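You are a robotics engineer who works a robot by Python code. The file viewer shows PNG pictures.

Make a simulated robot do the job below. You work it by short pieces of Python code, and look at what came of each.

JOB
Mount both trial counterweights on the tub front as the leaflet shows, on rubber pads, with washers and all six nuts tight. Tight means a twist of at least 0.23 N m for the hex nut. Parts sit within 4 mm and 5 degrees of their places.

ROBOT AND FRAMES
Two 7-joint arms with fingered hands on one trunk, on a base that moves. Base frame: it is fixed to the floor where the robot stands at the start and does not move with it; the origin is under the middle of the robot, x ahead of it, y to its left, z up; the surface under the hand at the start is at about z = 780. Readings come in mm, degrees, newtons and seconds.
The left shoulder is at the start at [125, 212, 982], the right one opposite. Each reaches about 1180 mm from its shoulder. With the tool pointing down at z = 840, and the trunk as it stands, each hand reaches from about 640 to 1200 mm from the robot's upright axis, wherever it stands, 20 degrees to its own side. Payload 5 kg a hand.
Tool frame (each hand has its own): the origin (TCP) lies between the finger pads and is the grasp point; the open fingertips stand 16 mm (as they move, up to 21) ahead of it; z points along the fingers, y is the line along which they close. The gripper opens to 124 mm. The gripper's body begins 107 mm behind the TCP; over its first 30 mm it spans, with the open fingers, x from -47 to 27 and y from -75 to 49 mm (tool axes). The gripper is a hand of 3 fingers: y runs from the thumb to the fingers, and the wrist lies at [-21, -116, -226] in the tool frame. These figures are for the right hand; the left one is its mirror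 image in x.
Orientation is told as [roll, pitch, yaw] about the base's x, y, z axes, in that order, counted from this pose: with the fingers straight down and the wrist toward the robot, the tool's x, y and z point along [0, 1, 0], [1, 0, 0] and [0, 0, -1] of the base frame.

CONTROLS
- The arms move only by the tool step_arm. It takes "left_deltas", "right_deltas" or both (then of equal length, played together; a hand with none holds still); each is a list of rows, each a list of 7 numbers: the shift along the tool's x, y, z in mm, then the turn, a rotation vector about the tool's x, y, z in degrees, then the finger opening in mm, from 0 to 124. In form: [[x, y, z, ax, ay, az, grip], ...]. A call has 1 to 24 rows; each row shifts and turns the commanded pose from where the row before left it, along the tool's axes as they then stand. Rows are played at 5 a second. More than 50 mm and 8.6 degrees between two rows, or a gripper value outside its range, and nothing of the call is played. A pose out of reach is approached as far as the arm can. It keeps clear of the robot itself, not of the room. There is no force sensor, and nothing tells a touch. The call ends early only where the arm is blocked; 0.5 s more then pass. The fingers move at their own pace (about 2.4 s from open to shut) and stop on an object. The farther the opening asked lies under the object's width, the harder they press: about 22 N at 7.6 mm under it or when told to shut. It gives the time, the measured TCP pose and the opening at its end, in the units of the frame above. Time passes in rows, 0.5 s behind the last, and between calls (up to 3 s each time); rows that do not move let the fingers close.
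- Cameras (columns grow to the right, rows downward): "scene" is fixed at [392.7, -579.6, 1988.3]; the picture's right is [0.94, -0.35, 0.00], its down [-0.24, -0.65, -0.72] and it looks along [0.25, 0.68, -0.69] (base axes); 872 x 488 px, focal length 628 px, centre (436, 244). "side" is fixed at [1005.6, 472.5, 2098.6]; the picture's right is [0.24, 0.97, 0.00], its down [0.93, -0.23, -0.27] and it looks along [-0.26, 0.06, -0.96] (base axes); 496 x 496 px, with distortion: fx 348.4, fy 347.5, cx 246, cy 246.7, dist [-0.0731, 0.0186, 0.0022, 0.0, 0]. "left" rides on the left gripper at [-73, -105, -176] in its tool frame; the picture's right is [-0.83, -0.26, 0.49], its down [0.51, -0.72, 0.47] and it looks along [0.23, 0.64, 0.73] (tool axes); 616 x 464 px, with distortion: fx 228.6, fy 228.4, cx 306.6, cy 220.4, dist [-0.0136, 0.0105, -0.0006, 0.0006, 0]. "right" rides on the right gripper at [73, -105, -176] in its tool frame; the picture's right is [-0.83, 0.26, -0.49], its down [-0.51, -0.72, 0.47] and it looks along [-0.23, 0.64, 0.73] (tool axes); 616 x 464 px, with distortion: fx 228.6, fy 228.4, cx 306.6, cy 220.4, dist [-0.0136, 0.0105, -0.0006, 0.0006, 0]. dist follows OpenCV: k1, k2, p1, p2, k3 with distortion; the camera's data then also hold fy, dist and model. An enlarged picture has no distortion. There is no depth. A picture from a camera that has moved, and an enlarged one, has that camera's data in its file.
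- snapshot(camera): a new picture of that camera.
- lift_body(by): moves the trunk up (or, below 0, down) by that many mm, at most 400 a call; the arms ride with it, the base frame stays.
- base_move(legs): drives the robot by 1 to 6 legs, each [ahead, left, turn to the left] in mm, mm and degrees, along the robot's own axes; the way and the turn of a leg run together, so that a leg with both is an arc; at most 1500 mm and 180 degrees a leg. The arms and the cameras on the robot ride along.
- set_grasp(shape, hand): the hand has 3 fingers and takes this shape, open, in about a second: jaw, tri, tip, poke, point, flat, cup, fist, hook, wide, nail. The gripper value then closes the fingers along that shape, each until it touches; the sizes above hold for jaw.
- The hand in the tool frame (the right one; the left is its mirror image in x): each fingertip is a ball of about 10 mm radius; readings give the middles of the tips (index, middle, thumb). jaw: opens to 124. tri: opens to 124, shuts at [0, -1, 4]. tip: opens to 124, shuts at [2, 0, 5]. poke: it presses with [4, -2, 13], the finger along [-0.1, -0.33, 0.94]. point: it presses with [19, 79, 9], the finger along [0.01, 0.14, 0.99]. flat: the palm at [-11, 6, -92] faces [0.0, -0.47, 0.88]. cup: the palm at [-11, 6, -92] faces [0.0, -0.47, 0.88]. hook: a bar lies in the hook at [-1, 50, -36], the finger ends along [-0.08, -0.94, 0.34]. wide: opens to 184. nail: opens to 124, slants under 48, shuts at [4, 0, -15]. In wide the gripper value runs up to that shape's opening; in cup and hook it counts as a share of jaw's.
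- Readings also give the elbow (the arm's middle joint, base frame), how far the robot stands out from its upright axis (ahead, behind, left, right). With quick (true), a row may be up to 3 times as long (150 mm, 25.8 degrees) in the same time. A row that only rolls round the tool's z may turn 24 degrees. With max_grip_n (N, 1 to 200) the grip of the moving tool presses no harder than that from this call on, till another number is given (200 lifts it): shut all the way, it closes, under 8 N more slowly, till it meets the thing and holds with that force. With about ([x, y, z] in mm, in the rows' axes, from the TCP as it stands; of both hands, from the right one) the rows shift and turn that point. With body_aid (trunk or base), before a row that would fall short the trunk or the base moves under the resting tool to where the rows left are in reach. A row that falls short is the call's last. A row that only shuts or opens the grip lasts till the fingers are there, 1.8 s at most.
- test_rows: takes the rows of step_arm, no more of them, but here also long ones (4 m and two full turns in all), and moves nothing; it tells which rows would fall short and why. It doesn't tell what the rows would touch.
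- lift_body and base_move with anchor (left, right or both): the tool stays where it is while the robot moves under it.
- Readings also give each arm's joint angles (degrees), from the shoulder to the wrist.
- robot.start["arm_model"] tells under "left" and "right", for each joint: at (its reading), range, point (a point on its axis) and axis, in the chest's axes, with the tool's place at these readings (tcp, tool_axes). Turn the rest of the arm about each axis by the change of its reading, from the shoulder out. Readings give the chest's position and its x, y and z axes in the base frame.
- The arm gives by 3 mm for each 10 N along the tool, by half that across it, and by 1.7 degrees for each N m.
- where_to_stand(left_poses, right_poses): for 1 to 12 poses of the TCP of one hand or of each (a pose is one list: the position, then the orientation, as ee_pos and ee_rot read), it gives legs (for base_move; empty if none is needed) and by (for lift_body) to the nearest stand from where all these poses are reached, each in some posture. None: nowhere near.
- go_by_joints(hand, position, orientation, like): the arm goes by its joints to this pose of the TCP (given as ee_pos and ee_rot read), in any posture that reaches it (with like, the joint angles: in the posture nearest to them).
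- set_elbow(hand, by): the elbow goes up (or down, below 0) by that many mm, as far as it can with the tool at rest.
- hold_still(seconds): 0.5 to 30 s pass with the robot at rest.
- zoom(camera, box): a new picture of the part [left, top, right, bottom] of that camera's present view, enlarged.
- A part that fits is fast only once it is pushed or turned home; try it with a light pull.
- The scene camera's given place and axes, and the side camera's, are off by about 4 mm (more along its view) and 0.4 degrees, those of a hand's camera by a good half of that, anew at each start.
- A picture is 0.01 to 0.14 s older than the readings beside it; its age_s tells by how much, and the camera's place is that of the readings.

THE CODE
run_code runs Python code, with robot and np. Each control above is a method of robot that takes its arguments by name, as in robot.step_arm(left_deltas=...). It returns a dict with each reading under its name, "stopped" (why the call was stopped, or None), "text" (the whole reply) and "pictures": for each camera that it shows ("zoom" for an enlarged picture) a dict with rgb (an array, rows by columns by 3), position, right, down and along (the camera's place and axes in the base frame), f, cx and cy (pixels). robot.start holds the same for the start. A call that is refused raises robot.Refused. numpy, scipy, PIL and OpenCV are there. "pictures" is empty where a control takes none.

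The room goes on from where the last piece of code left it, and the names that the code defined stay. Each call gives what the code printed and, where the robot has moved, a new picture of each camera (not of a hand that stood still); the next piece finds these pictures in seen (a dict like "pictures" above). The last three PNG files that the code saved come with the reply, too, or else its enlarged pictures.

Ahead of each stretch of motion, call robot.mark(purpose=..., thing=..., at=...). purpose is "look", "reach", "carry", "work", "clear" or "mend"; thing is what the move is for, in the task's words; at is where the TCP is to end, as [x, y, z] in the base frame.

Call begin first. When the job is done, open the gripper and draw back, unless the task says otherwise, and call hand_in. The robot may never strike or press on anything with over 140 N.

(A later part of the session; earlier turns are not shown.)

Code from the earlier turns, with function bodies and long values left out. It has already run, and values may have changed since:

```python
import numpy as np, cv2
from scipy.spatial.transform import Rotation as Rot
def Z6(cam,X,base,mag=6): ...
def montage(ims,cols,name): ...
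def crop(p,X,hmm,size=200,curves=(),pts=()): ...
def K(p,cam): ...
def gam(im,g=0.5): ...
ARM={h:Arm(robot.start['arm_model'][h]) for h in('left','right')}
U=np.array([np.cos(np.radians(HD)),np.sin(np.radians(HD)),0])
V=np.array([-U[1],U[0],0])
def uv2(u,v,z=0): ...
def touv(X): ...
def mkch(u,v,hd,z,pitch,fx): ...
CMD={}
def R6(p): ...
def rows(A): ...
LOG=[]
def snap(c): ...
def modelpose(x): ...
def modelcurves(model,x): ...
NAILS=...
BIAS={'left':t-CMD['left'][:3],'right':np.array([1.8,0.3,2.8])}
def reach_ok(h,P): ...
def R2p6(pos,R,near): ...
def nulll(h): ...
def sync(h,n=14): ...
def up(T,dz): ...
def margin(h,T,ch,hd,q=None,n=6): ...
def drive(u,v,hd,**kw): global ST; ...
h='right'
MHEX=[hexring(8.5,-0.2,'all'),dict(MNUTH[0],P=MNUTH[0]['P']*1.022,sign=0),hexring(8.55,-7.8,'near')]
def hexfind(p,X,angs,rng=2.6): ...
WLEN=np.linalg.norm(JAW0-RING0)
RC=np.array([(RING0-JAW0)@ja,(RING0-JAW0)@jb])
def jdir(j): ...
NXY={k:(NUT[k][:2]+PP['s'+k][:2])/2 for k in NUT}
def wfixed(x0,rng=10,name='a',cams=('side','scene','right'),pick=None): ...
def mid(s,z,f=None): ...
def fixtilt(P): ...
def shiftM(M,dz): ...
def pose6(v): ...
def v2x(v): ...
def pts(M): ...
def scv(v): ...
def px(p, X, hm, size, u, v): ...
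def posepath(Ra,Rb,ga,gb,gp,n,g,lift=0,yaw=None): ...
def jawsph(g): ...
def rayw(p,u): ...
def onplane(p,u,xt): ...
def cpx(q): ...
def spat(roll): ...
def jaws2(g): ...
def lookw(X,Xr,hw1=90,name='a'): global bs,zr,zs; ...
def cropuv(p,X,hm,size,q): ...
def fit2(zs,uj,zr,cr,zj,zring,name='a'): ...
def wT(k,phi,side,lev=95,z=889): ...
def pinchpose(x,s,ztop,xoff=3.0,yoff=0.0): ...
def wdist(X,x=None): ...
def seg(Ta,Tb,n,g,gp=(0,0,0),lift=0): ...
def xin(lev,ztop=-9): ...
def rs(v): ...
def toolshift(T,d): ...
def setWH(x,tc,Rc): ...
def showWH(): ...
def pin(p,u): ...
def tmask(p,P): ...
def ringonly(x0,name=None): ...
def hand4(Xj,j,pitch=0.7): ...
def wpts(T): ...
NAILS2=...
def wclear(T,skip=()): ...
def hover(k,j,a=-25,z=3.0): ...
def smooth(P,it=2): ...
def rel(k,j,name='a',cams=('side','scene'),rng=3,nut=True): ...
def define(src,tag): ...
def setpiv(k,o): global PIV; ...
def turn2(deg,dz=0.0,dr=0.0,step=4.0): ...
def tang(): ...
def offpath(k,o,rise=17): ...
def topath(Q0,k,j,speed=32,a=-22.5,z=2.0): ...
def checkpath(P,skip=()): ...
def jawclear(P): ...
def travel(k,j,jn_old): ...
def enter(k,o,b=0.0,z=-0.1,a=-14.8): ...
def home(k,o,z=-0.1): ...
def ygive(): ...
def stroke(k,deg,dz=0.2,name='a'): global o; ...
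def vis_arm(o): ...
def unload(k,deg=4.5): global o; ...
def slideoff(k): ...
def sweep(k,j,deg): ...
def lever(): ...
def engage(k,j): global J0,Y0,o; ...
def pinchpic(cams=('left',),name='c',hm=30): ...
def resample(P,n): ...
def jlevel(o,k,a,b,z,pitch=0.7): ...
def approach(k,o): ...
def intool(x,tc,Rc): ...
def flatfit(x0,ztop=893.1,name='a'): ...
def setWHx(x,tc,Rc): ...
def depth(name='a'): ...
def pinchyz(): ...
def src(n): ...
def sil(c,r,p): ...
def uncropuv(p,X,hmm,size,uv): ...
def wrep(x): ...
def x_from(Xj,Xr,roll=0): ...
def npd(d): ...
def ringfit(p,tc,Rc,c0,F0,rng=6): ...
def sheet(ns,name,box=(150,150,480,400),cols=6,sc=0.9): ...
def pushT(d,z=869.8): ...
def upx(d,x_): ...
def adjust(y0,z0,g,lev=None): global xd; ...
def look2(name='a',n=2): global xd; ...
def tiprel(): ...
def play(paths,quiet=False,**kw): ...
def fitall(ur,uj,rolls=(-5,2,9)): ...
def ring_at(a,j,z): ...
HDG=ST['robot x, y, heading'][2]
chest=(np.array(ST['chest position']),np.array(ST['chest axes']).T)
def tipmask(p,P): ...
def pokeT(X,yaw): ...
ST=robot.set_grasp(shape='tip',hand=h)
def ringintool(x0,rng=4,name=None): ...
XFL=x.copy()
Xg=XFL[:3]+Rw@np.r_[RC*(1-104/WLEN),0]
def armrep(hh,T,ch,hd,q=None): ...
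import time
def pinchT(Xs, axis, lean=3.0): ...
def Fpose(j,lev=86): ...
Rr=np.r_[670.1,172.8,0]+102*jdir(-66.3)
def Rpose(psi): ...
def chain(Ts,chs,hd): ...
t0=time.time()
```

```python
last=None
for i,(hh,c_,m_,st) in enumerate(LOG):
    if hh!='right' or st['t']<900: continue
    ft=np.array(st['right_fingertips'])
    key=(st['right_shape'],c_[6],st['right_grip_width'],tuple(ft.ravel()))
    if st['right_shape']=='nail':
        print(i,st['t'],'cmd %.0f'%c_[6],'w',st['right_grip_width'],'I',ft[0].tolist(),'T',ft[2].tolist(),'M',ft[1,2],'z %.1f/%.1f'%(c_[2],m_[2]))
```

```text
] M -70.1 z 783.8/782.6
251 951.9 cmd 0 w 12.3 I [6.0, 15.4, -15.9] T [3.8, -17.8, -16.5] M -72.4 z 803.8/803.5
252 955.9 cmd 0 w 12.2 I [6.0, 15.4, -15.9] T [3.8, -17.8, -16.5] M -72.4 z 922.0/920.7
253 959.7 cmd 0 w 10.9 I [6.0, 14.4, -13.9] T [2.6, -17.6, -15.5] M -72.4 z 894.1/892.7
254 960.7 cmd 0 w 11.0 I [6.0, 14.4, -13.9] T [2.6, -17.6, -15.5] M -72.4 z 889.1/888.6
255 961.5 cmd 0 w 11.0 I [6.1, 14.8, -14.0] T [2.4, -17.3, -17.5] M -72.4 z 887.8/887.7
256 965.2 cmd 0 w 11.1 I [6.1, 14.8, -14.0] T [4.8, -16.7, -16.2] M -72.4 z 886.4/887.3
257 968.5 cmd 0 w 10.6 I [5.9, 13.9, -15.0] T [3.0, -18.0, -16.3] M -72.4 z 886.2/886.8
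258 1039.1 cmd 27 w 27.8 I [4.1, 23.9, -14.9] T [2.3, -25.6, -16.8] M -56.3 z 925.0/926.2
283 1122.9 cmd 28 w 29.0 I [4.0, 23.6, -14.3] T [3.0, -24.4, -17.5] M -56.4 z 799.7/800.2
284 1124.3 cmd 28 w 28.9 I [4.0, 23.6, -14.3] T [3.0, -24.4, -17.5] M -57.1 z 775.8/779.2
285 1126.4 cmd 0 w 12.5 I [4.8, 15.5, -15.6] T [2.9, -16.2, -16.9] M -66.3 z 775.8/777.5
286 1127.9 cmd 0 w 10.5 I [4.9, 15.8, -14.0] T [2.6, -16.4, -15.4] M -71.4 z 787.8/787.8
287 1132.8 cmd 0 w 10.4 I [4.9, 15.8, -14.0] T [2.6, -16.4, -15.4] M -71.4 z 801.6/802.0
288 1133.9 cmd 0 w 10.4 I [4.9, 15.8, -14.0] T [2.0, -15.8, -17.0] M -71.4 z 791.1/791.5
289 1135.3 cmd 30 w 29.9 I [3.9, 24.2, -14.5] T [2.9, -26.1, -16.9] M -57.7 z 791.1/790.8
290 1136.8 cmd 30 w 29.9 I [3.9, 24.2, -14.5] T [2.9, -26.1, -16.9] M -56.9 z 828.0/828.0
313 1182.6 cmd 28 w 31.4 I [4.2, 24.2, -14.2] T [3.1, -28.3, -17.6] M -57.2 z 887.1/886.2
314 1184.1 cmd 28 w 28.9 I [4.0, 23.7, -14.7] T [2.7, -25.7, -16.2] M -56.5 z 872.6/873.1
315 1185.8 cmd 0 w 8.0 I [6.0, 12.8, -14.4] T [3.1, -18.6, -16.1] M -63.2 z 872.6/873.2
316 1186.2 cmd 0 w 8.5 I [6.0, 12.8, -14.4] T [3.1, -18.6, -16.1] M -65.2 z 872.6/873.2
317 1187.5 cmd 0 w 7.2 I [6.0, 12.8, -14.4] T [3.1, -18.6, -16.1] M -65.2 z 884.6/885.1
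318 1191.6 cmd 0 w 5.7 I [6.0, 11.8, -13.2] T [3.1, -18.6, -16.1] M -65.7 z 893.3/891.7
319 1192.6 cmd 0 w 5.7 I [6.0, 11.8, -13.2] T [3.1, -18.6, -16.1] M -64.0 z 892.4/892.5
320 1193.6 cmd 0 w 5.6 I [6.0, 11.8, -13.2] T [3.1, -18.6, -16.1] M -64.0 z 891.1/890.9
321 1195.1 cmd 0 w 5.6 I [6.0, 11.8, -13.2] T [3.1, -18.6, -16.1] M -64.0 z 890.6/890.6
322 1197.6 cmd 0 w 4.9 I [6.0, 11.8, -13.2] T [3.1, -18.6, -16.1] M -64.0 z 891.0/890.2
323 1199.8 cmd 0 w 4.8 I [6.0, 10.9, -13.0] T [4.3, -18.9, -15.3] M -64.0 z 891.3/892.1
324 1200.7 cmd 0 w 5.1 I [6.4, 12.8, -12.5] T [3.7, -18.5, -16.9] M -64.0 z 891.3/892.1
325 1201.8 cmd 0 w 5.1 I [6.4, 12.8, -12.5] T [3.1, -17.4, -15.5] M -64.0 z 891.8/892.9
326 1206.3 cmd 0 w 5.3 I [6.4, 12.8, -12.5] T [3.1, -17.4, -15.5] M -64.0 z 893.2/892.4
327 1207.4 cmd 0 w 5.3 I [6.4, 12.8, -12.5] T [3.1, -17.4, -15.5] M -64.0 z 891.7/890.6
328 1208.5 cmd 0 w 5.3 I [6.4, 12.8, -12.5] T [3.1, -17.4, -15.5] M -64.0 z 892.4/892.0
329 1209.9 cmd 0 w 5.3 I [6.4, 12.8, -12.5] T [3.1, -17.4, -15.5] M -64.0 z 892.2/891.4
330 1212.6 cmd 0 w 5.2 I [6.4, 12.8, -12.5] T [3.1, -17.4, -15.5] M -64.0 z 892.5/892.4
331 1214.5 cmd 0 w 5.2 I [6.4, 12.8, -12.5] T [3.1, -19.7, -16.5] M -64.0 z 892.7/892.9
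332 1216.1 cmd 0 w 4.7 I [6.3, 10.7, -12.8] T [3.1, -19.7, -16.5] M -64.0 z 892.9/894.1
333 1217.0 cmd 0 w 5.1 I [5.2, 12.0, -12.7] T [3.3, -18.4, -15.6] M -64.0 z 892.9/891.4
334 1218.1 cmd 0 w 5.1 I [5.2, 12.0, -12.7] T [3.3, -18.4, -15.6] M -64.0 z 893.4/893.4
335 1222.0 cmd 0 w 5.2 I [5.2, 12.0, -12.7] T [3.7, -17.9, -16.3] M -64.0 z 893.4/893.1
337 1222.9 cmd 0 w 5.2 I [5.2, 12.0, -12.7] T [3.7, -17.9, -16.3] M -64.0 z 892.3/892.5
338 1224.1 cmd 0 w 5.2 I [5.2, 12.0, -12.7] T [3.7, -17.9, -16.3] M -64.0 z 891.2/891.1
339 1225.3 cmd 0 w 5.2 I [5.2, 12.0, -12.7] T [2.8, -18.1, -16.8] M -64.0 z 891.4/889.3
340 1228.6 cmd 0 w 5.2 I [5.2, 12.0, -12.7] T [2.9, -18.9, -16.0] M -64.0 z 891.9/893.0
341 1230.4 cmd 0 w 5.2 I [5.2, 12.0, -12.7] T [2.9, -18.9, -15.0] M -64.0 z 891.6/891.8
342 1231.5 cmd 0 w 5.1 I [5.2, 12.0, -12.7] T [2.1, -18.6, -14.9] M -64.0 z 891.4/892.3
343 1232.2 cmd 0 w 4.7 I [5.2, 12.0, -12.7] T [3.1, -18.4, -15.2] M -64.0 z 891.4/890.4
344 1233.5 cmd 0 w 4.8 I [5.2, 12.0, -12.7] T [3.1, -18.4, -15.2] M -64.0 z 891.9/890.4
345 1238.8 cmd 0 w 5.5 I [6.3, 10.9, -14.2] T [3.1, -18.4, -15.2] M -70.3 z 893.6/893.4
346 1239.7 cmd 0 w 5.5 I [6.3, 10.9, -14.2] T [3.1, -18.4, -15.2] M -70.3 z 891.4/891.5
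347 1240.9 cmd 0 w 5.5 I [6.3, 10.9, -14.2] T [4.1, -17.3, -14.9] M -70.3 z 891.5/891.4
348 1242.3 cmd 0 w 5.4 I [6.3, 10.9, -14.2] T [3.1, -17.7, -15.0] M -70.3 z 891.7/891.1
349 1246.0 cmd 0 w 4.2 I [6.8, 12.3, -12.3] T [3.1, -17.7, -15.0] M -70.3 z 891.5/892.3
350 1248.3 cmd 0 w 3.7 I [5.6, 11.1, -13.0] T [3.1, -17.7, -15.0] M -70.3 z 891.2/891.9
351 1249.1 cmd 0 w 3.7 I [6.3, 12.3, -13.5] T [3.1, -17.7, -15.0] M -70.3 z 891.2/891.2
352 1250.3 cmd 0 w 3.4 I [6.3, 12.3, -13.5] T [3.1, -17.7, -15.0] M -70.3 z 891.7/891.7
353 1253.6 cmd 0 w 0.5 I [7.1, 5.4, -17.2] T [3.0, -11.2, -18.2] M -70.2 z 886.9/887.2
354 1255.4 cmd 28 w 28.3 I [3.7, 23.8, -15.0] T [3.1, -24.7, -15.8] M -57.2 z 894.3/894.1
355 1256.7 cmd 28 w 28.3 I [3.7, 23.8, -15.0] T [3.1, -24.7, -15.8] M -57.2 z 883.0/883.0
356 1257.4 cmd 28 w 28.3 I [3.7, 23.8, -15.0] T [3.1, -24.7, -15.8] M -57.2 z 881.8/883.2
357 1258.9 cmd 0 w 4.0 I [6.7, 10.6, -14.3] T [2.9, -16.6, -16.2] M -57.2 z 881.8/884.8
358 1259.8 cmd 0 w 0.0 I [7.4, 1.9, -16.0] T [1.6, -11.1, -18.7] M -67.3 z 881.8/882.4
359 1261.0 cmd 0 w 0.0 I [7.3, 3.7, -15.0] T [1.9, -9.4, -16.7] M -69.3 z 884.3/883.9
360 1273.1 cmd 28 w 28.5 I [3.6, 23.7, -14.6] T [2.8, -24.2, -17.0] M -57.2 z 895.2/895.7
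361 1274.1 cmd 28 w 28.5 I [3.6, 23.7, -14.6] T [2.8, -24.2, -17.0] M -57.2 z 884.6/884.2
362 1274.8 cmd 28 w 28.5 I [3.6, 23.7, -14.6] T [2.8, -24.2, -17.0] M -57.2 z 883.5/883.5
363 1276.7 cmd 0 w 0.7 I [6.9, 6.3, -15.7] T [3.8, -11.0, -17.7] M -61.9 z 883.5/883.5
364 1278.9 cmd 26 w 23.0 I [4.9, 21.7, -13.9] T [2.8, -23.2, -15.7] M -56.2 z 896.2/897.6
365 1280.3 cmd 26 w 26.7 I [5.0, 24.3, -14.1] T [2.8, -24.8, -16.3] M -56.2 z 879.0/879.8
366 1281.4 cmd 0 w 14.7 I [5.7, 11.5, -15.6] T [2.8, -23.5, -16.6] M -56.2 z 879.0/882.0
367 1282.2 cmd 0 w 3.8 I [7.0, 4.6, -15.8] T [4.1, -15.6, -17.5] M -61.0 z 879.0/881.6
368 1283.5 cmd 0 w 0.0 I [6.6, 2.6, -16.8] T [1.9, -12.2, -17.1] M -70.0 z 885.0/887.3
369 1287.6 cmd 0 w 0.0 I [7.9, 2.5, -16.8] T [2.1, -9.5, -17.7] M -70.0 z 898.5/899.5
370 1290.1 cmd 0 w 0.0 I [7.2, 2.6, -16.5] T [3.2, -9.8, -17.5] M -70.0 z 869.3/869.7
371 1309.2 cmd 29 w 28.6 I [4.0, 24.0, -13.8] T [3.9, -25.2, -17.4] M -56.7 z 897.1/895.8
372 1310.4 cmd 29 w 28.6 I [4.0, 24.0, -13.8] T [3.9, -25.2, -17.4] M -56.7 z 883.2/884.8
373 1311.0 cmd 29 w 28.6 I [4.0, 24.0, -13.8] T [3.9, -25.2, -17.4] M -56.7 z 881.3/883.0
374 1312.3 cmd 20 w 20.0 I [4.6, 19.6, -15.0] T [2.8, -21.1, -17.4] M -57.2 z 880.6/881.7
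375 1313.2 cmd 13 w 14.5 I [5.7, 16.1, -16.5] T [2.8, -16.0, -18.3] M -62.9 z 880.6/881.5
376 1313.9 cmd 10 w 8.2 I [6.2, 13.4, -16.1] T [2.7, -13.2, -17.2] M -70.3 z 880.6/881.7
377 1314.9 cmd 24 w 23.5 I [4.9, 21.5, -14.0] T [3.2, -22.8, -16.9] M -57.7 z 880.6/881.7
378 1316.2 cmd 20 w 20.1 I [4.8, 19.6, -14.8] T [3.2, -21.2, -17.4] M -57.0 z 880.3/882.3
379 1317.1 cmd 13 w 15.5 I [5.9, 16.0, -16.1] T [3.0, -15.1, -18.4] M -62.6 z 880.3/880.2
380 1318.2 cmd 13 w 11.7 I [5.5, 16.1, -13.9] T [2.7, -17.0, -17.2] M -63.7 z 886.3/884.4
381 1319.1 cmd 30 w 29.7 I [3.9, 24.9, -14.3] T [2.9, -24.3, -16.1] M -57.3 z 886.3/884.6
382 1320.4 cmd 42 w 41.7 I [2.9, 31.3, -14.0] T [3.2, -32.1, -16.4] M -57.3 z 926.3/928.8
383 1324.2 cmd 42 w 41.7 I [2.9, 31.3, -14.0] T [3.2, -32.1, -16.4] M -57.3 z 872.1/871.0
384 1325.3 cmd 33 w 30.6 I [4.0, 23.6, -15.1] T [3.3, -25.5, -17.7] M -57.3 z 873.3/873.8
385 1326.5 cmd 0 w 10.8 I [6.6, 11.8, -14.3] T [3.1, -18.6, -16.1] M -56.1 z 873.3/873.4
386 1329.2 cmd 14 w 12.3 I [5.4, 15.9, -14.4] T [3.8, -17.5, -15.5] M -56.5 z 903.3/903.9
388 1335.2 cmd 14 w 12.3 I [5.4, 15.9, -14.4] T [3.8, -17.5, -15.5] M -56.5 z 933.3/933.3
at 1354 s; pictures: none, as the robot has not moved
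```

```python
for i,(hh,c_,m_,st) in enumerate(LOG):
    if hh!='right' or not(195<=i<=312): continue
    ft=np.array(st['right_fingertips'])
    print(i,'%.0f'%st['t'],st['right_shape'],'c%.0f'%c_[6],'w',st['right_grip_width'],'I',ft[0].round(0).astype(int).tolist(),'T',ft[2].round(0).astype(int).tolist(),'M%.0f'%ft[1,2],'%.0f %.0f %.1f'%tuple(c_[:3]),'y%.0f'%c_[5])
```

```text
l c0 w 10.4 I [6, 14, -15] T [3, -19, -16] M-71 917 441 886.6 y50
207 482 nail c0 w 11.0 I [6, 14, -14] T [4, -18, -16] M-71 908 439 886.6 y-70
208 556 nail c22 w 23.2 I [6, 21, -15] T [3, -22, -17] M-57 959 192 809.6 y53
209 557 nail c22 w 23.2 I [6, 21, -15] T [3, -22, -17] M-57 958 191 782.8 y53
210 559 nail c0 w 13.9 I [6, 16, -16] T [3, -17, -17] M-63 958 191 782.8 y53
211 559 nail c0 w 13.3 I [6, 16, -16] T [3, -17, -17] M-70 958 191 782.8 y53
212 560 nail c0 w 13.2 I [6, 16, -16] T [3, -17, -17] M-72 958 191 802.8 y53
213 563 nail c0 w 13.2 I [6, 16, -16] T [3, -17, -17] M-72 824 263 922.0 y119
214 566 nail c0 w 12.5 I [6, 14, -15] T [3, -17, -17] M-71 680 341 894.0 y190
215 567 nail c0 w 12.5 I [6, 14, -15] T [3, -17, -17] M-71 682 342 887.7 y190
216 571 nail c0 w 12.4 I [6, 14, -15] T [3, -17, -17] M-71 687 335 886.7 y74
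217 574 nail c0 w 12.4 I [6, 16, -14] T [3, -17, -17] M-71 678 333 886.5 y-50
218 653 nail c22 w 21.5 I [5, 21, -14] T [2, -22, -16] M-57 758 91 807.8 y124
219 654 nail c22 w 21.5 I [5, 21, -14] T [2, -22, -16] M-57 759 89 779.1 y124
220 656 nail c0 w 11.4 I [6, 14, -15] T [3, -17, -17] M-64 759 89 779.1 y124
221 657 nail c0 w 10.1 I [6, 15, -14] T [3, -16, -17] M-71 759 89 803.1 y124
222 660 nail c0 w 9.8 I [6, 15, -14] T [4, -17, -16] M-71 706 359 922.0 y162
223 664 nail c0 w 9.8 I [6, 15, -14] T [4, -17, -16] M-71 532 664 904.3 y212
224 665 nail c0 w 9.8 I [6, 15, -14] T [4, -17, -16] M-71 533 664 897.5 y212
225 665 nail c0 w 9.8 I [6, 15, -14] T [4, -17, -16] M-71 533 664 895.9 y212
226 669 nail c0 w 9.9 I [6, 15, -14] T [3, -16, -16] M-71 541 659 894.9 y96
227 672 nail c0 w 10.2 I [6, 15, -14] T [4, -16, -17] M-71 532 654 894.7 y-28
228 756 nail c20 w 18.2 I [6, 21, -14] T [3, -20, -16] M-57 936 222 807.6 y46
229 757 nail c20 w 18.2 I [6, 21, -14] T [3, -20, -16] M-57 937 221 779.6 y46
230 758 nail c0 w 11.4 I [6, 15, -14] T [2, -17, -17] M-64 937 221 779.6 y46
231 760 nail c0 w 8.8 I [6, 15, -14] T [2, -18, -17] M-71 937 221 803.6 y46
232 763 nail c0 w 8.8 I [6, 15, -14] T [2, -18, -17] M-71 829 483 922.0 y114
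233 766 nail c0 w 8.7 I [6, 15, -14] T [2, -18, -17] M-71 591 755 905.1 y197
234 768 nail c0 w 8.8 I [6, 15, -14] T [2, -18, -17] M-71 592 755 895.2 y197
235 771 nail c0 w 10.0 I [6, 16, -14] T [4, -16, -17] M-71 598 748 893.2 y81
236 775 nail c0 w 9.9 I [6, 16, -14] T [4, -16, -16] M-71 588 746 893.0 y-43
237 849 nail c22 w 23.3 I [5, 20, -15] T [3, -21, -17] M-57 598 748 928.2 y84
238 856 nail c22 w 21.0 I [5, 21, -14] T [3, -22, -16] M-57 932 103 809.8 y52
239 857 nail c22 w 21.0 I [5, 21, -14] T [3, -22, -16] M-57 932 103 782.6 y52
240 858 nail c0 w 11.6 I [5, 15, -14] T [3, -18, -17] M-65 932 103 782.6 y52
241 859 nail c0 w 10.4 I [6, 15, -14] T [3, -18, -17] M-70 932 103 802.6 y52
242 862 nail c0 w 10.4 I [6, 15, -14] T [3, -18, -17] M-70 950 304 922.0 y104
243 865 nail c0 w 9.7 I [6, 15, -14] T [4, -18, -16] M-71 971 537 894.9 y165
244 866 nail c0 w 9.7 I [6, 15, -14] T [4, -18, -16] M-71 970 537 889.4 y165
245 870 nail c0 w 10.1 I [6, 16, -14] T [3, -17, -17] M-71 973 529 887.9 y49
246 874 nail c0 w 9.3 I [6, 14, -15] T [3, -18, -16] M-71 965 532 887.6 y-75
247 948 nail c22 w 22.9 I [5, 21, -14] T [3, -22, -16] M-56 987 127 810.6 y52
248 949 nail c22 w 22.9 I [5, 21, -14] T [3, -22, -16] M-56 986 127 783.8 y52
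249 950 nail c0 w 13.9 I [6, 15, -16] T [3, -19, -19] M-64 986 127 783.8 y52
250 951 nail c0 w 12.6 I [6, 15, -16] T [4, -18, -16] M-70 986 127 783.8 y52
251 952 nail c0 w 12.3 I [6, 15, -16] T [4, -18, -16] M-72 986 127 803.8 y52
252 956 nail c0 w 12.2 I [6, 15, -16] T [4, -18, -16] M-72 907 484 922.0 y102
253 960 nail c0 w 10.9 I [6, 14, -14] T [3, -18, -16] M-72 824 860 894.1 y155
254 961 nail c0 w 11.0 I [6, 14, -14] T [3, -18, -16] M-72 823 859 889.1 y155
255 962 nail c0 w 11.0 I [6, 15, -14] T [2, -17, -18] M-72 824 859 887.8 y155
256 965 nail c0 w 11.1 I [6, 15, -14] T [5, -17, -16] M-72 825 851 886.4 y39
257 968 nail c0 w 10.6 I [6, 14, -15] T [3, -18, -16] M-72 817 856 886.2 y-85
258 1039 nail c27 w 27.8 I [4, 24, -15] T [2, -26, -17] M-56 820 155 925.0 y24
259 1075 jaw c30 w 32.2 I [8, 22, 3] T [0, -26, 4] M4 701 102 829.9 y24
260 1076 jaw c30 w 28.4 I [8, 24, 4] T [0, -27, 4] M5 701 102 801.3 y24
261 1077 jaw c0 w 12.9 I [8, 16, 7] T [0, -20, 4] M4 701 102 801.3 y24
262 1078 jaw c0 w 8.8 I [9, 13, 5] T [0, -19, 3] M5 701 102 825.3 y24
263 1083 jaw c0 w 9.2 I [9, 13, 5] T [1, -17, 4] M4 777 451 910.2 y82
264 1084 jaw c0 w 9.2 I [9, 13, 5] T [1, -17, 4] M4 782 450 904.8 y85
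265 1085 jaw c0 w 9.1 I [9, 13, 5] T [0, -18, 4] M4 789 452 904.9 y85
266 1086 jaw c0 w 9.1 I [9, 13, 5] T [0, -18, 4] M4 801 453 904.7 y85
267 1087 jaw c0 w 9.1 I [9, 13, 5] T [0, -18, 4] M4 806 476 904.7 y73
268 1088 jaw c0 w 8.5 I [9, 13, 5] T [0, -18, 4] M4 816 497 904.7 y61
269 1090 jaw c0 w 8.6 I [9, 13, 5] T [0, -18, 4] M4 835 522 904.7 y45
270 1092 jaw c0 w 8.9 I [9, 13, 5] T [0, -18, 4] M4 861 540 904.7 y29
271 1093 jaw c0 w 8.9 I [9, 13, 5] T [0, -18, 4] M4 857 538 904.7 y31
272 1095 jaw c0 w 8.9 I [9, 13, 5] T [0, -18, 4] M4 910 552 904.7 y3
273 1096 jaw c0 w 8.9 I [9, 13, 5] T [1, -18, 4] M4 906 552 904.7 y5
274 1096 jaw c0 w 8.8 I [9, 13, 5] T [1, -18, 4] M5 903 552 904.7 y6
275 1101 jaw c0 w 8.9 I [9, 13, 5] T [-1, -18, 4] M5 804 360 906.8 y126
276 1102 jaw c0 w 9.3 I [9, 13, 5] T [0, -18, 4] M5 811 360 908.2 y124
277 1103 jaw c0 w 7.3 I [8, 5, 3] T [0, -2, -2] M1 805 353 909.2 y124
278 1110 poke c0 w 0.1 I [5, 2, 4] T [9, -4, -50] M-57 771 252 815.1 y40
279 1111 poke c0 w 0.1 I [5, 2, 4] T [9, -4, -50] M-57 775 253 802.1 y40
280 1112 poke c0 w 0.1 I [4, 0, 4] T [9, -4, -50] M-57 747 242 802.1 y40
281 1117 poke c0 w 0.1 I [4, 0, 4] T [9, -6, -49] M-57 603 177 801.3 y50
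282 1119 poke c0 w 0.1 I [5, 1, 3] T [9, -5, -50] M-57 614 181 846.3 y58
283 1123 nail c28 w 29.0 I [4, 24, -14] T [3, -24, -18] M-56 695 233 799.7 y119
284 1124 nail c28 w 28.9 I [4, 24, -14] T [3, -24, -18] M-57 695 231 775.8 y119
285 1126 nail c0 w 12.5 I [5, 16, -16] T [3, -16, -17] M-66 695 231 775.8 y119
286 1128 nail c0 w 10.5 I [5, 16, -14] T [3, -16, -15] M-71 696 229 787.8 y119
287 1133 nail c0 w 10.4 I [5, 16, -14] T [3, -16, -15] M-71 707 83 801.6 y22
288 1134 nail c0 w 10.4 I [5, 16, -14] T [2, -16, -17] M-71 709 83 791.1 y22
289 1135 nail c30 w 29.9 I [4, 24, -14] T [3, -26, -17] M-58 709 83 791.1 y22
290 1137 nail c30 w 29.9 I [4, 24, -14] T [3, -26, -17] M-57 702 100 828.0 y24
291 1141 jaw c30 w 30.3 I [8, 24, 5] T [-1, -26, 3] M5 701 100 799.2 y24
292 1143 jaw c30 w 31.6 I [8, 24, 5] T [-1, -26, 3] M5 709 91 799.3 y24
293 1144 jaw c0 w 11.6 I [10, 13, 5] T [0, -18, 4] M4 709 91 799.3 y24
294 1146 jaw c0 w 10.8 I [9, 13, 5] T [0, -17, 3] M4 704 90 826.8 y25
295 1149 jaw c0 w 9.9 I [7, 14, 6] T [-1, -17, 4] M4 742 212 929.6 y87
296 1152 jaw c0 w 9.8 I [10, 14, 5] T [0, -18, 4] M4 793 379 912.9 y122
297 1154 jaw c0 w 6.5 I [9, -3, 0] T [-4, 6, -5] M2 796 381 896.9 y122
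298 1155 jaw c0 w 0.2 I [10, -2, 2] T [-2, 4, -1] M3 796 381 916.0 y122
299 1157 jaw c28 w 28.0 I [9, 23, 5] T [0, -24, 3] M6 805 392 914.0 y132
300 1158 jaw c28 w 28.0 I [9, 23, 5] T [0, -24, 3] M6 807 390 893.4 y132
301 1160 jaw c9 w 12.7 I [9, 14, 5] T [1, -16, 2] M5 807 390 893.4 y132
302 1161 jaw c9 w 10.0 I [9, 11, 4] T [0, -11, 2] M3 807 390 901.4 y132
303 1162 jaw c28 w 27.8 I [8, 24, 5] T [0, -24, 2] M6 807 390 901.5 y132
304 1163 jaw c28 w 28.0 I [8, 24, 5] T [0, -24, 2] M6 807 390 889.3 y132
305 1164 jaw c0 w 0.0 I [9, 13, 6] T [1, -16, 5] M6 807 390 889.3 y132
306 1164 jaw c0 w 0.0 I [9, 4, 4] T [0, -2, 0] M3 807 390 889.3 y132
307 1165 jaw c0 w 0.0 I [9, 3, 3] T [-1, 2, -2] M4 807 390 897.3 y132
308 1169 jaw c0 w 0.0 I [8, 0, 2] T [-2, 5, -2] M3 804 364 888.1 y124
309 1172 jaw c0 w 0.0 I [10, 0, 2] T [-2, 7, -2] M3 816 376 877.6 y120
310 1174 jaw c25 w 26.1 I [9, 21, 5] T [0, -23, 3] M4 809 368 875.5 y142
311 1176 jaw c25 w 26.0 I [9, 21, 5] T [0, -23, 3] M4 791 351 871.0 y138
312 1179 jaw c85 w 81.1 I [9, 51, 5] T [0, -52, 4] M5 771 363 903.2 y138
at 1354 s; pictures: none, as the robot has not moved
```

```python
GFIX=None
L0=CMD['left'][:6].copy(); R0c=CMD['right'][:6].copy()
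L2=np.r_[uv2(579,650,930),0,0,-25.]
R2=np.r_[uv2(610,150,965),0,0,95.]
def via(Ts,ns,g):
    P=[np.r_[Ts[0],g]]
    for a,b,n in zip(Ts[:-1],Ts[1:],ns):
        for s in np.linspace(0,1,n+1)[1:]: P.append(np.r_[a+(b-a)*s,g])
    return np.array(P)
PL=smooth(via([L0,up(L0,22),up(L0,55)+np.r_[-20*U+15*V,0,0,0],up(L2,25),L2],[2,1,12,2],124),1)
PR=smooth(via([R0c,up(R0c,22),up(R0c,50)+np.r_[-8*U,-2,0,-4],R2],[2,1,14],0),1)
print(len(PL),len(PR)); reach_ok('left',PL); reach_ok('right',PR)
print('gap',np.linalg.norm(PL[:,:3]-PR[:,:3],axis=1).round(0))
for hh,T in (('left',L2),('right',R2)): print(hh,armrep(hh,T,chest,HDG))
```

```text
18 18
gap [168. 168. 170. 180. 200. 226. 252. 280. 308. 336. 365. 394. 423. 453. 482. 503. 507. 502.]
left (26, array([ 92.35,  93.11, -87.59, 131.13,  86.08, -38.68, -12.74]), [[155.0, 522.0, 1278.0], [174.0, 1002.0, 1276.0], [519.0, 751.0, 1156.0]])
right (29, array([ 98.51,  67.58, -85.36, 129.39,  87.66, -50.14, -13.47]), [[147.0, 99.0, 1278.0], [347.0, -334.0, 1225.0], [593.0, 34.0, 1191.0]])
at 1354 s; pictures: scene, side
```

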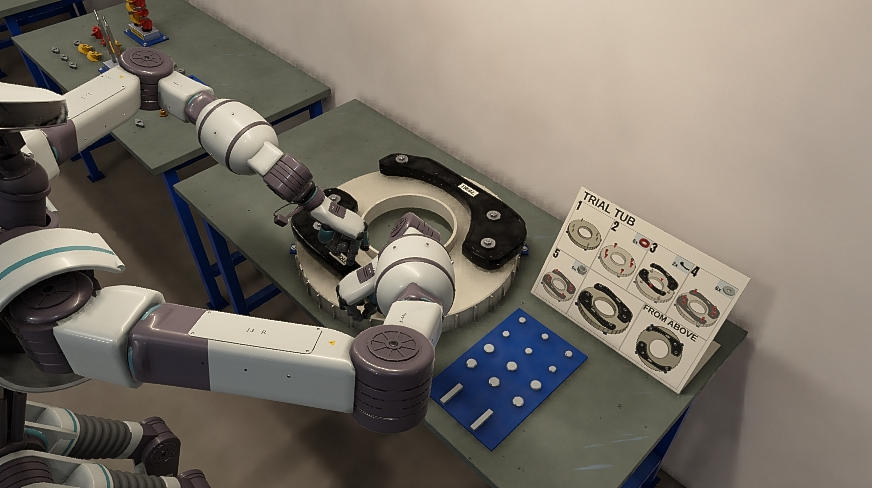

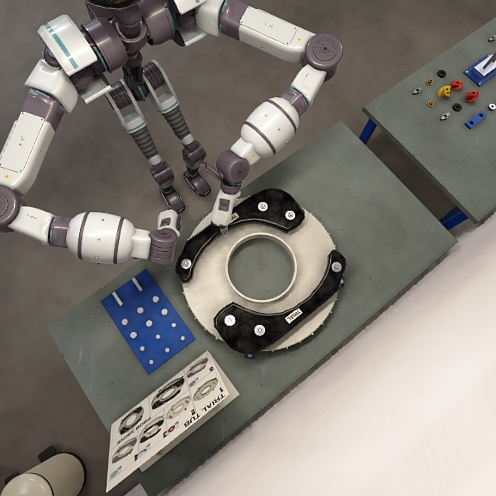

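```python
robot.mark(purpose='mend',thing='wrench on the floor',at=[float(v) for v in R2[:3].round(0)])
play({'left':PL,'right':PR})
drive(0,90,23)
HDG=ST['robot x, y, heading'][2]; chest=(np.array(ST['chest position']),np.array(ST['chest axes']).T)
print(touv(np.array(ST['robot x, y, heading'][:2])),HDG,chest[0],ST['trunk travel left (down, up)'])
for hh in CMD: print(hh,touv(CMD[hh]).round(0),CMD[hh],ST[hh+'_joint angles'],touv(np.array(ST[hh+'_elbow'])).round(0))
```

```text
t 1358.3 left at [266.1  828.1  929.2    0.05  -0.13 -25.1 ] err [ 0.09 -0.74 -0.8   0.05 -0.13 -0.1 ] grip 0.0 tips [[-3.8, 2.2, 3.4], [12.7, -4.7, -56.7], [-8.5, -3.6, -49.9]] q [115.4, 93.3, -109.6, 131.2, 85.7, -40.1, -12.9] elbow [-253.2, 984.1, 1265.1]
t 1358.3 right at [497.6  385.8  964.7    0.32  -0.17  94.8 ] err [ 0.68  1.53 -0.3   0.32 -0.17 -0.2 ] grip 0.1 tips [[4.2, 6.9, 5.5], [-13.1, -2.4, -71.5], [-1.4, -7.7, 3.8]] q [124.7, 65.8, -115.1, 129.2, 92.0, -38.8, -13.6] elbow [463.6, -151.3, 1302.8]
None [-33.3, 82.2, 22.9]
sync left [273.16 591.56 929.25   0.11  -0.1  -24.82] was [278.23 587.89 930.     0.     0.   -24.9 ] rms 0.48
sync right [506.9  147.92 964.51   0.19  -0.12  95.06] was [509.92 143.72 965.     0.     0.    95.1 ] rms 0.43
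[ 2.86 88.64] 22.9 [   2.7   98.3 1284.4] [-467.0, 96.0]
left [489. 430.] [273.16 591.56 929.25   0.11  -0.1  -24.82 124.  ] [115.4, 93.3, -109.6, 131.2, 85.6, -40.1, -12.8] [ 79. 778.]
right [523. -70.] [506.9  147.92 964.51   0.19  -0.12  95.06   0.  ] [124.7, 65.7, -115.1, 129.3, 92.0, -38.9, -13.4] [ 275. -547.]
at 1361 s; pictures: scene, right, left, side
```

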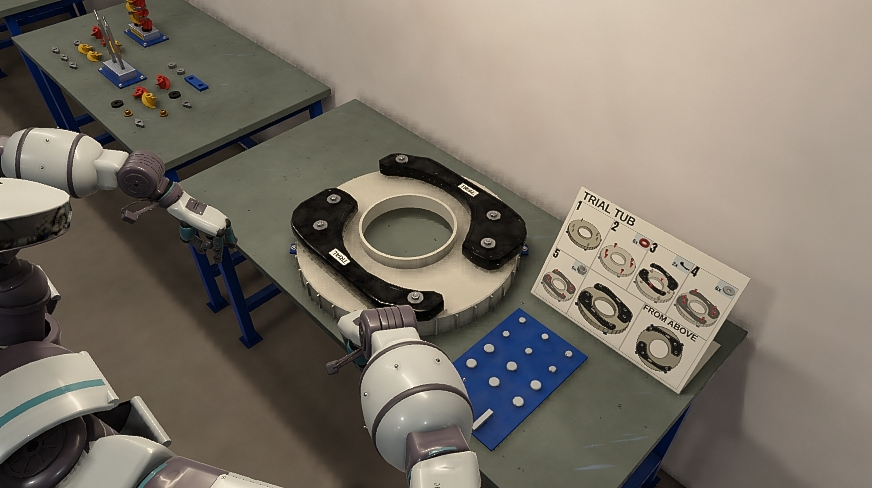

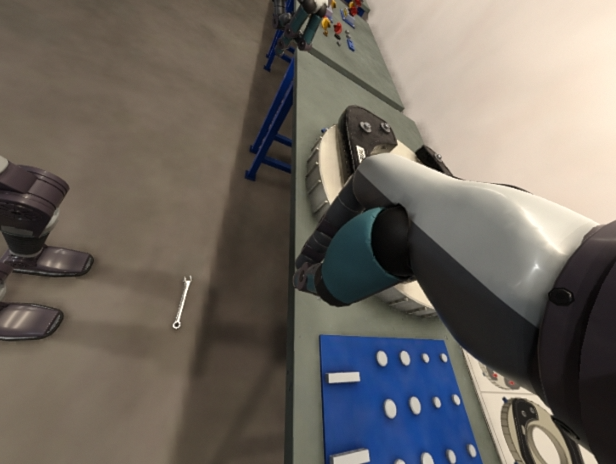

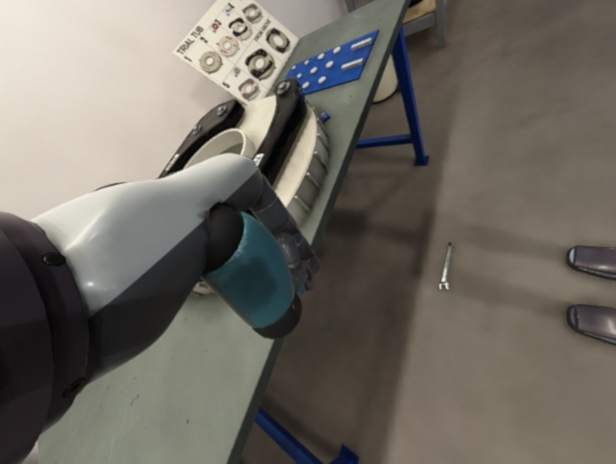

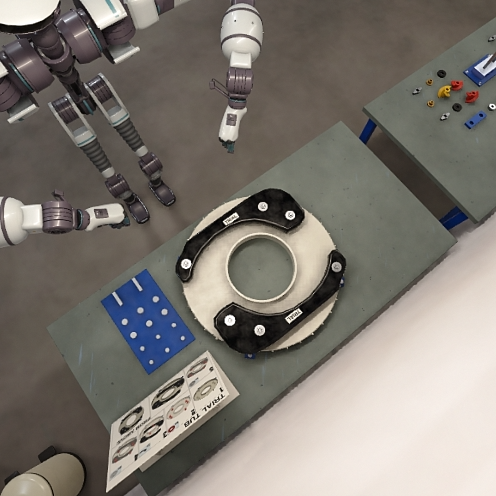

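```python
x,tc,Rc=wfixed(np.array(XFL,float),rng=14,name='a',cams=('right','left'))
Xn=np.r_[NXY['F'],899.3]; ims=[]
for c_ in ('side','scene','left'):
    q=K(Z6(c_,Xn,K(snap(c_),c_),6),c_); q['cam']=c_
    sc,Xh,ah=hexfind(q,Xn.copy(),np.arange(0,60,4.),rng=4.0); print(c_,round(sc,2),(Xh-Xn).round(2),ah)
    ims.append(gam(crop(q,Xn,30,500,modelcurves(MHEX,np.r_[Xh,0,0,ah])[:1])[0],0.8))
montage(ims,3,'b')
Ts=[CMD[h][:6],Fpose(235.4,104)+[0,0,40,0,0,0],Fpose(235.4,82),Fpose(190,82),Fpose(145.4,82),Fpose(145.4,110)+[0,0,20,0,0,0],Rpose(120)+[0,0,100,0,0,0],Rpose(204)+[0,0,30,0,0,0],Rpose(204)]
P=via(Ts,[3,1,2,2,1,4,4,1],0)
print(robot.test_rows(right_deltas=rows(P))['text'][:900])
```

```text
right jaw 0.9 [-2.1 -1.6 -0.3]
   right ring 0.99 [ 0.5 -3.4 -0.5]
   left jaw 0.94 [-1.8 -1.7  0. ]
   left ring 0.99 [-1.2 -2.6  0.6]
wrench [342.1  356.86   7.26  -0.6   -0.17 128.83] ring [420.78 185.46  12.29] fit 0.79 in tool jaw [146.5 218.8 956.6] ring [ 83.5  41.  951.1]
side 0.95 [-0.3   0.15  0.  ] 23.5
scene 0.78 [-0.2 -0.1  0. ] 28.5
left 0.73 [ 1.85 -1.85  0.  ] 23.0
every row is in reach
right fingertips at the last pose, as now bent (base frame): [[706.0, 73.0, 790.0], [709.0, 93.0, 866.0], [718.0, 84.0, 791.0]]
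at 1361 s; pictures: scene, side, a.png, b.png
```

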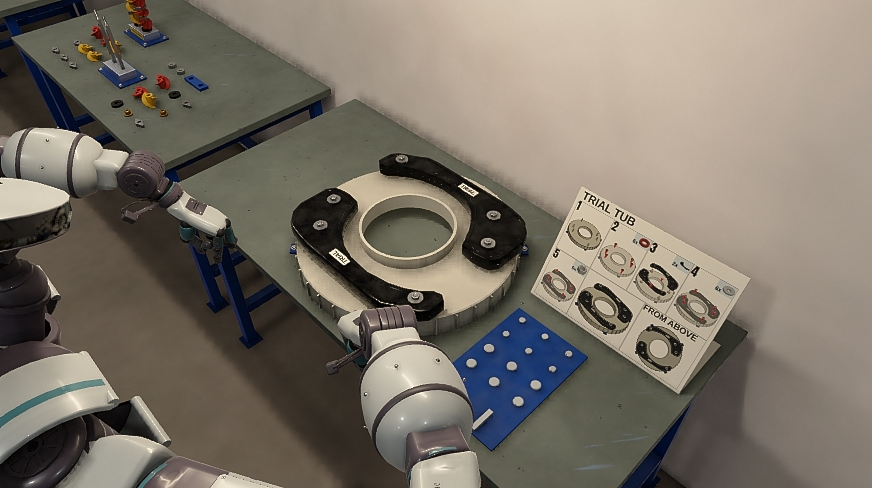

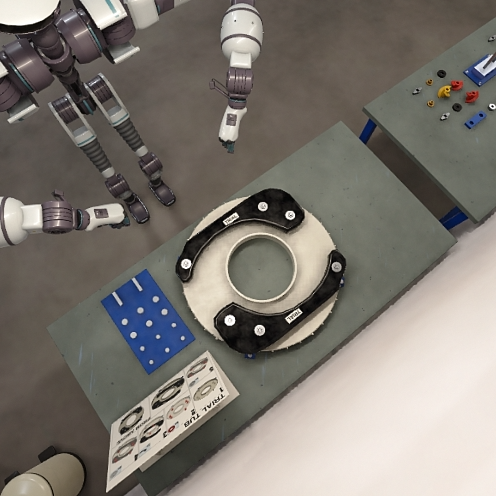

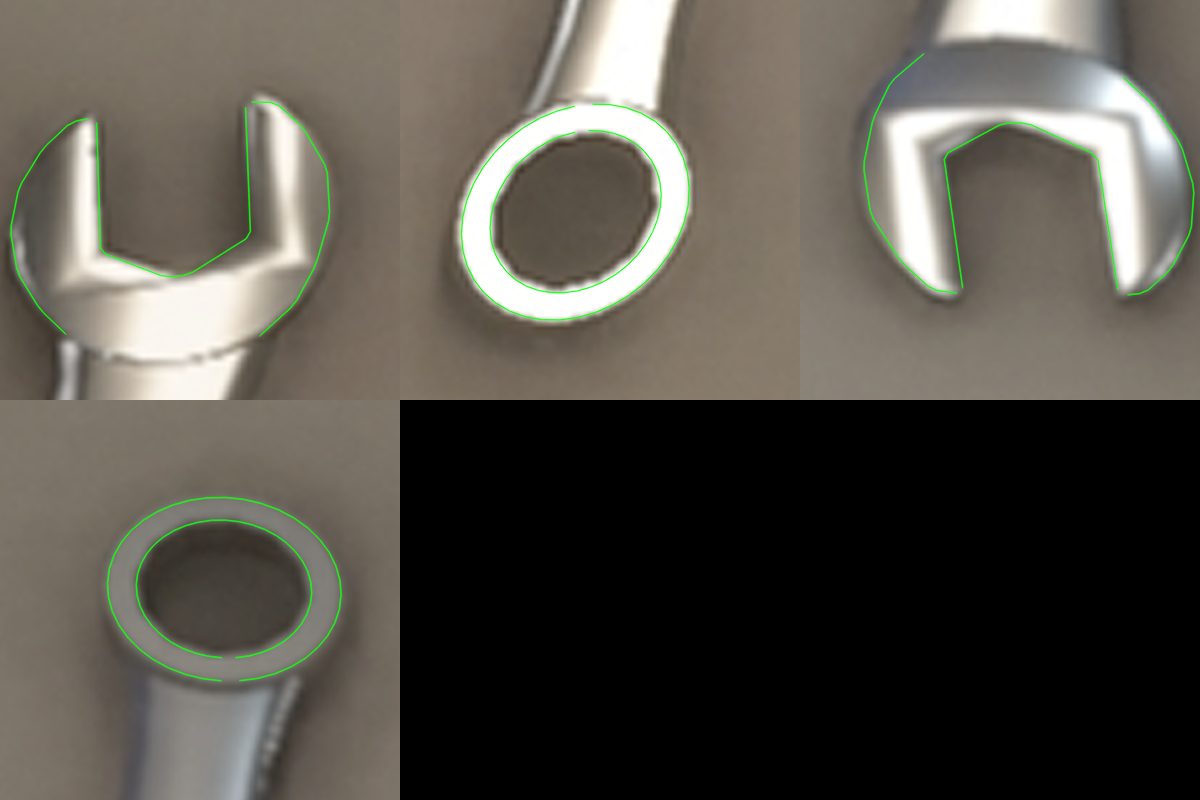

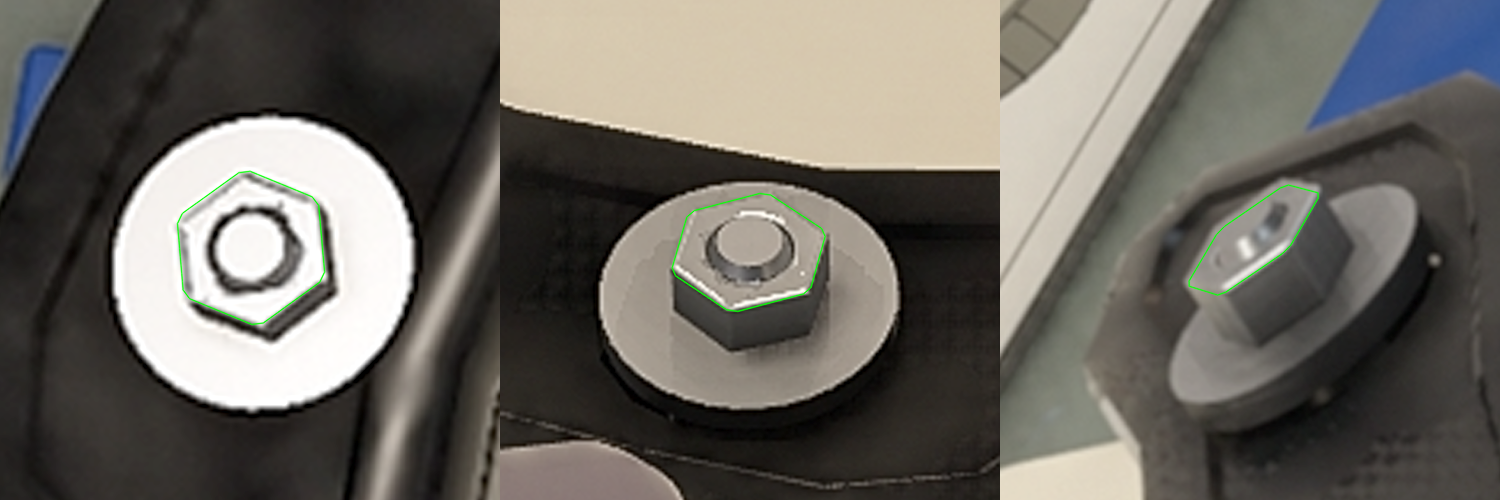

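```python
XFL=x.copy(); XFL[2]=6.9; XFL[3:5]=0
A1=[np.array(st['right_fingertips']) for hh,c_,m_,st in LOG if hh=='right' and st['right_shape']=='jaw' and 24<st['right_grip_width']<34]
A2=[np.array(st['right_fingertips']) for hh,c_,m_,st in LOG if hh=='right' and st['right_shape']=='jaw' and 8<st['right_grip_width']<14 and st['t']>1000]
print(len(A1),np.mean(A1,0).round(1),'\n',len(A2),np.mean(A2,0).round(1))
def jawpinch(x,s=107,lean=1.7,y0=-1.5,z0=7.3,x0=0.0,pit=0.0):
    # jaw of the wrench toward tool +x; the handle's top at s lies at tool (x0,y0,z0)
    R=modelpose(x); e=-R@np.r_[RC/WLEN,0]; e[2]=0; e/=np.linalg.norm(e); n=np.array([0,0,1.])
    Rh=np.c_[e,np.cross(-n,e),-n]@Rot.from_rotvec([-np.radians(lean),np.radians(pit),0]).as_matrix(); X=x[:3]+R@np.r_[RC*(1-s/WLEN),0]; X[2]=7.3
    T=R2p6(X-Rh@[x0,y0,z0],Rh,24.6); T[:3]-=BIAS[h]; return T
TG=jawpinch(XFL); print(TG)
T0=CMD[h][:6].copy(); Tm=np.r_[uv2(490,10,850),0,0,62.]; T1=up(TG,600)
P=smooth(via([T0,Tm,T1],[6,9],30),2); P[:,6]=np.r_[np.linspace(124,30,10),[30]*6]
reach_ok(h,P); print(np.abs(np.diff(P[:,:6],axis=0)).max(0))
q=np.array(ST['right_joint angles'])
for T in P[::3]:
    q,ep,er,pts=ARM[h].ik(T[:3],R6(T),q,chest,it=20,null=nulll(h),gain=0.3); print(touv(T).round(0),T[2].round(0),q.round(0),[np.r_[touv(p),p[2]].round(0).tolist() for p in np.array(pts)[[3,5]]])
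```

```text
10 [[  8.4  23.    4.8]
 [-15.6  24.    5. ]
 [ -0.1 -24.7   3.2]] 
 22 [[  8.9  13.3   5.2]
 [-15.6  13.6   4.2]
 [  0.1 -17.5   3.6]]
[377.92 282.9   14.14   0.71  -1.54  24.66]
[10.5   9.96 26.21  0.08  0.17  5.51]
[523. -70.] 965.0 [ 125.   66. -115.  129.   92.  -39.  -13.] [[277.0, -549.0, 1304.0], [506.0, -187.0, 1190.0]]
[507. -30.] 907.0 [ 119.   61. -118.  134.   55.  -38.   32.] [[313.0, -529.0, 1281.0], [457.0, -137.0, 1133.0]]
[491.   9.] 847.0 [ 105.   54. -113.  136.   29.  -52.   64.] [[353.0, -496.0, 1213.0], [413.0, -80.0, 1073.0]]
[480.  42.] 771.0 [  92.   46. -111.  132.   14.  -65.   81.] [[378.0, -449.0, 1131.0], [383.0, -28.0, 996.0]]
[470.  74.] 693.0 [  81.   38. -110.  125.    5.  -75.   94.] [[382.0, -395.0, 1051.0], [358.0, 26.0, 916.0]]
[460. 106.] 614.0 [  72.   30. -108.  114.   -0.  -82.  105.] [[369.0, -336.0, 979.0], [338.0, 83.0, 836.0]]
at 1361 s; pictures: scene, side
```

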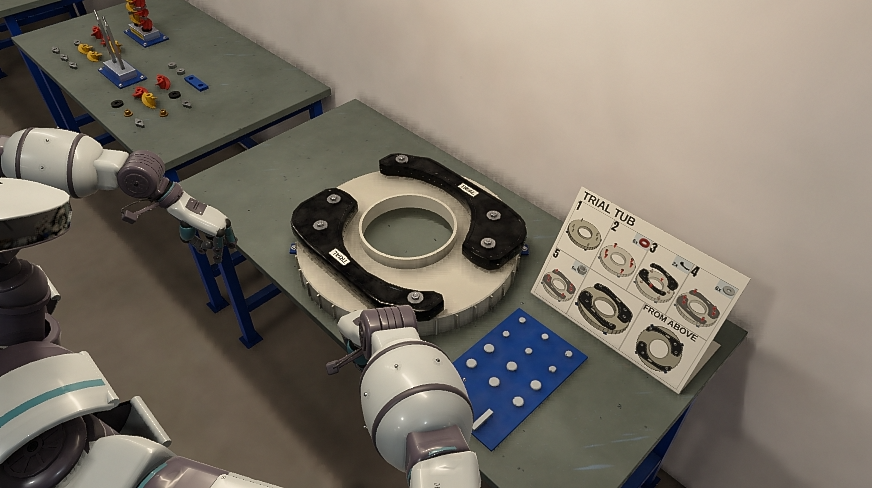

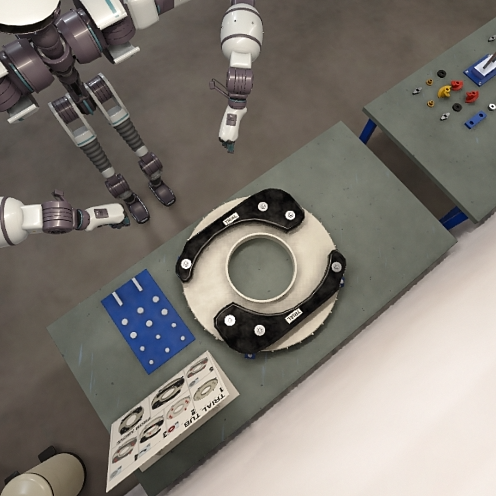

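```python
def lift(by,**kw):
    global ST,chest
    ST=robot.lift_body(by=by,**kw); print('lift',ST['stopped'],ST['t'],ST['trunk travel left (down, up)'],ST['chest position'])
    chest=(np.array(ST['chest position']),np.array(ST['chest axes']).T)
    for hh in CMD: sync(hh)
TG=jawpinch(XFL,lean=2.0)
robot.mark(purpose='mend',thing='wrench on the floor',at=[float(v) for v in up(TG,30)[:3].round(0)])
ST=robot.set_grasp(shape='jaw',hand=h); CMD[h][6]=124
P=smooth(via([T0,Tm,up(TG,600)],[5,7],30),2); P[:,6]=np.r_[124,np.linspace(100,30,5),[30]*7]
play({h:P},max_grip_n=7)
t0=ST['t']; lift(-290); print('took',ST['t']-t0)
for hh in CMD: print(hh,touv(CMD[hh]).round(0),CMD[hh],ST[hh+'_joint angles'],touv(np.array(ST[hh+'_elbow'])).round(0),ST[hh+'_elbow'][2])
print(ST['robot x, y, heading'],ST['stands out'])
```

```text
t 1365.1 right at [381.3  284.3  612.9    0.74  -1.86  24.6 ] err [ 3.41  1.42 -1.25 -0.09 -0.04 -0.06] grip 30.9 tips [[8.5, 23.9, 5.1], [-14.6, 25.1, 5.9], [0.4, -25.5, 3.0]] q [67.5, 30.5, -104.5, 112.8, -2.1, -81.0, 101.5] elbow [456.2, -168.8, 972.5]
lift None 1369.2 [-185.0, 378.0] [60.9, 125.8, 1004.2]
sync left [273.16 591.56 639.25   0.12  -0.09 -24.82] was [273.16 591.56 929.25   0.11  -0.1  -24.82] rms 0.47
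sync right [377.98 281.79 324.26   0.72  -1.86  24.69] was [377.89 282.88 614.15   0.83  -1.82  24.66] rms 0.39
took 4.100000000000136
left [489. 430.] [273.16 591.56 639.25   0.12  -0.09 -24.82 124.  ] [68.2, 102.3, -54.7, 137.5, 84.5, -27.3, -11.1] [116. 773.] 1067.1
right [460. 104.] [377.98 281.79 324.26   0.72  -1.86  24.69  30.  ] [77.0, 31.8, -101.7, 117.9, -9.3, -86.1, 99.2] [ 364. -348.] 642.5
[-33.3, 82.5, 22.9] [541.0, 305.0, 772.0, 515.0]
at 1369 s; pictures: scene, right, left, side
```

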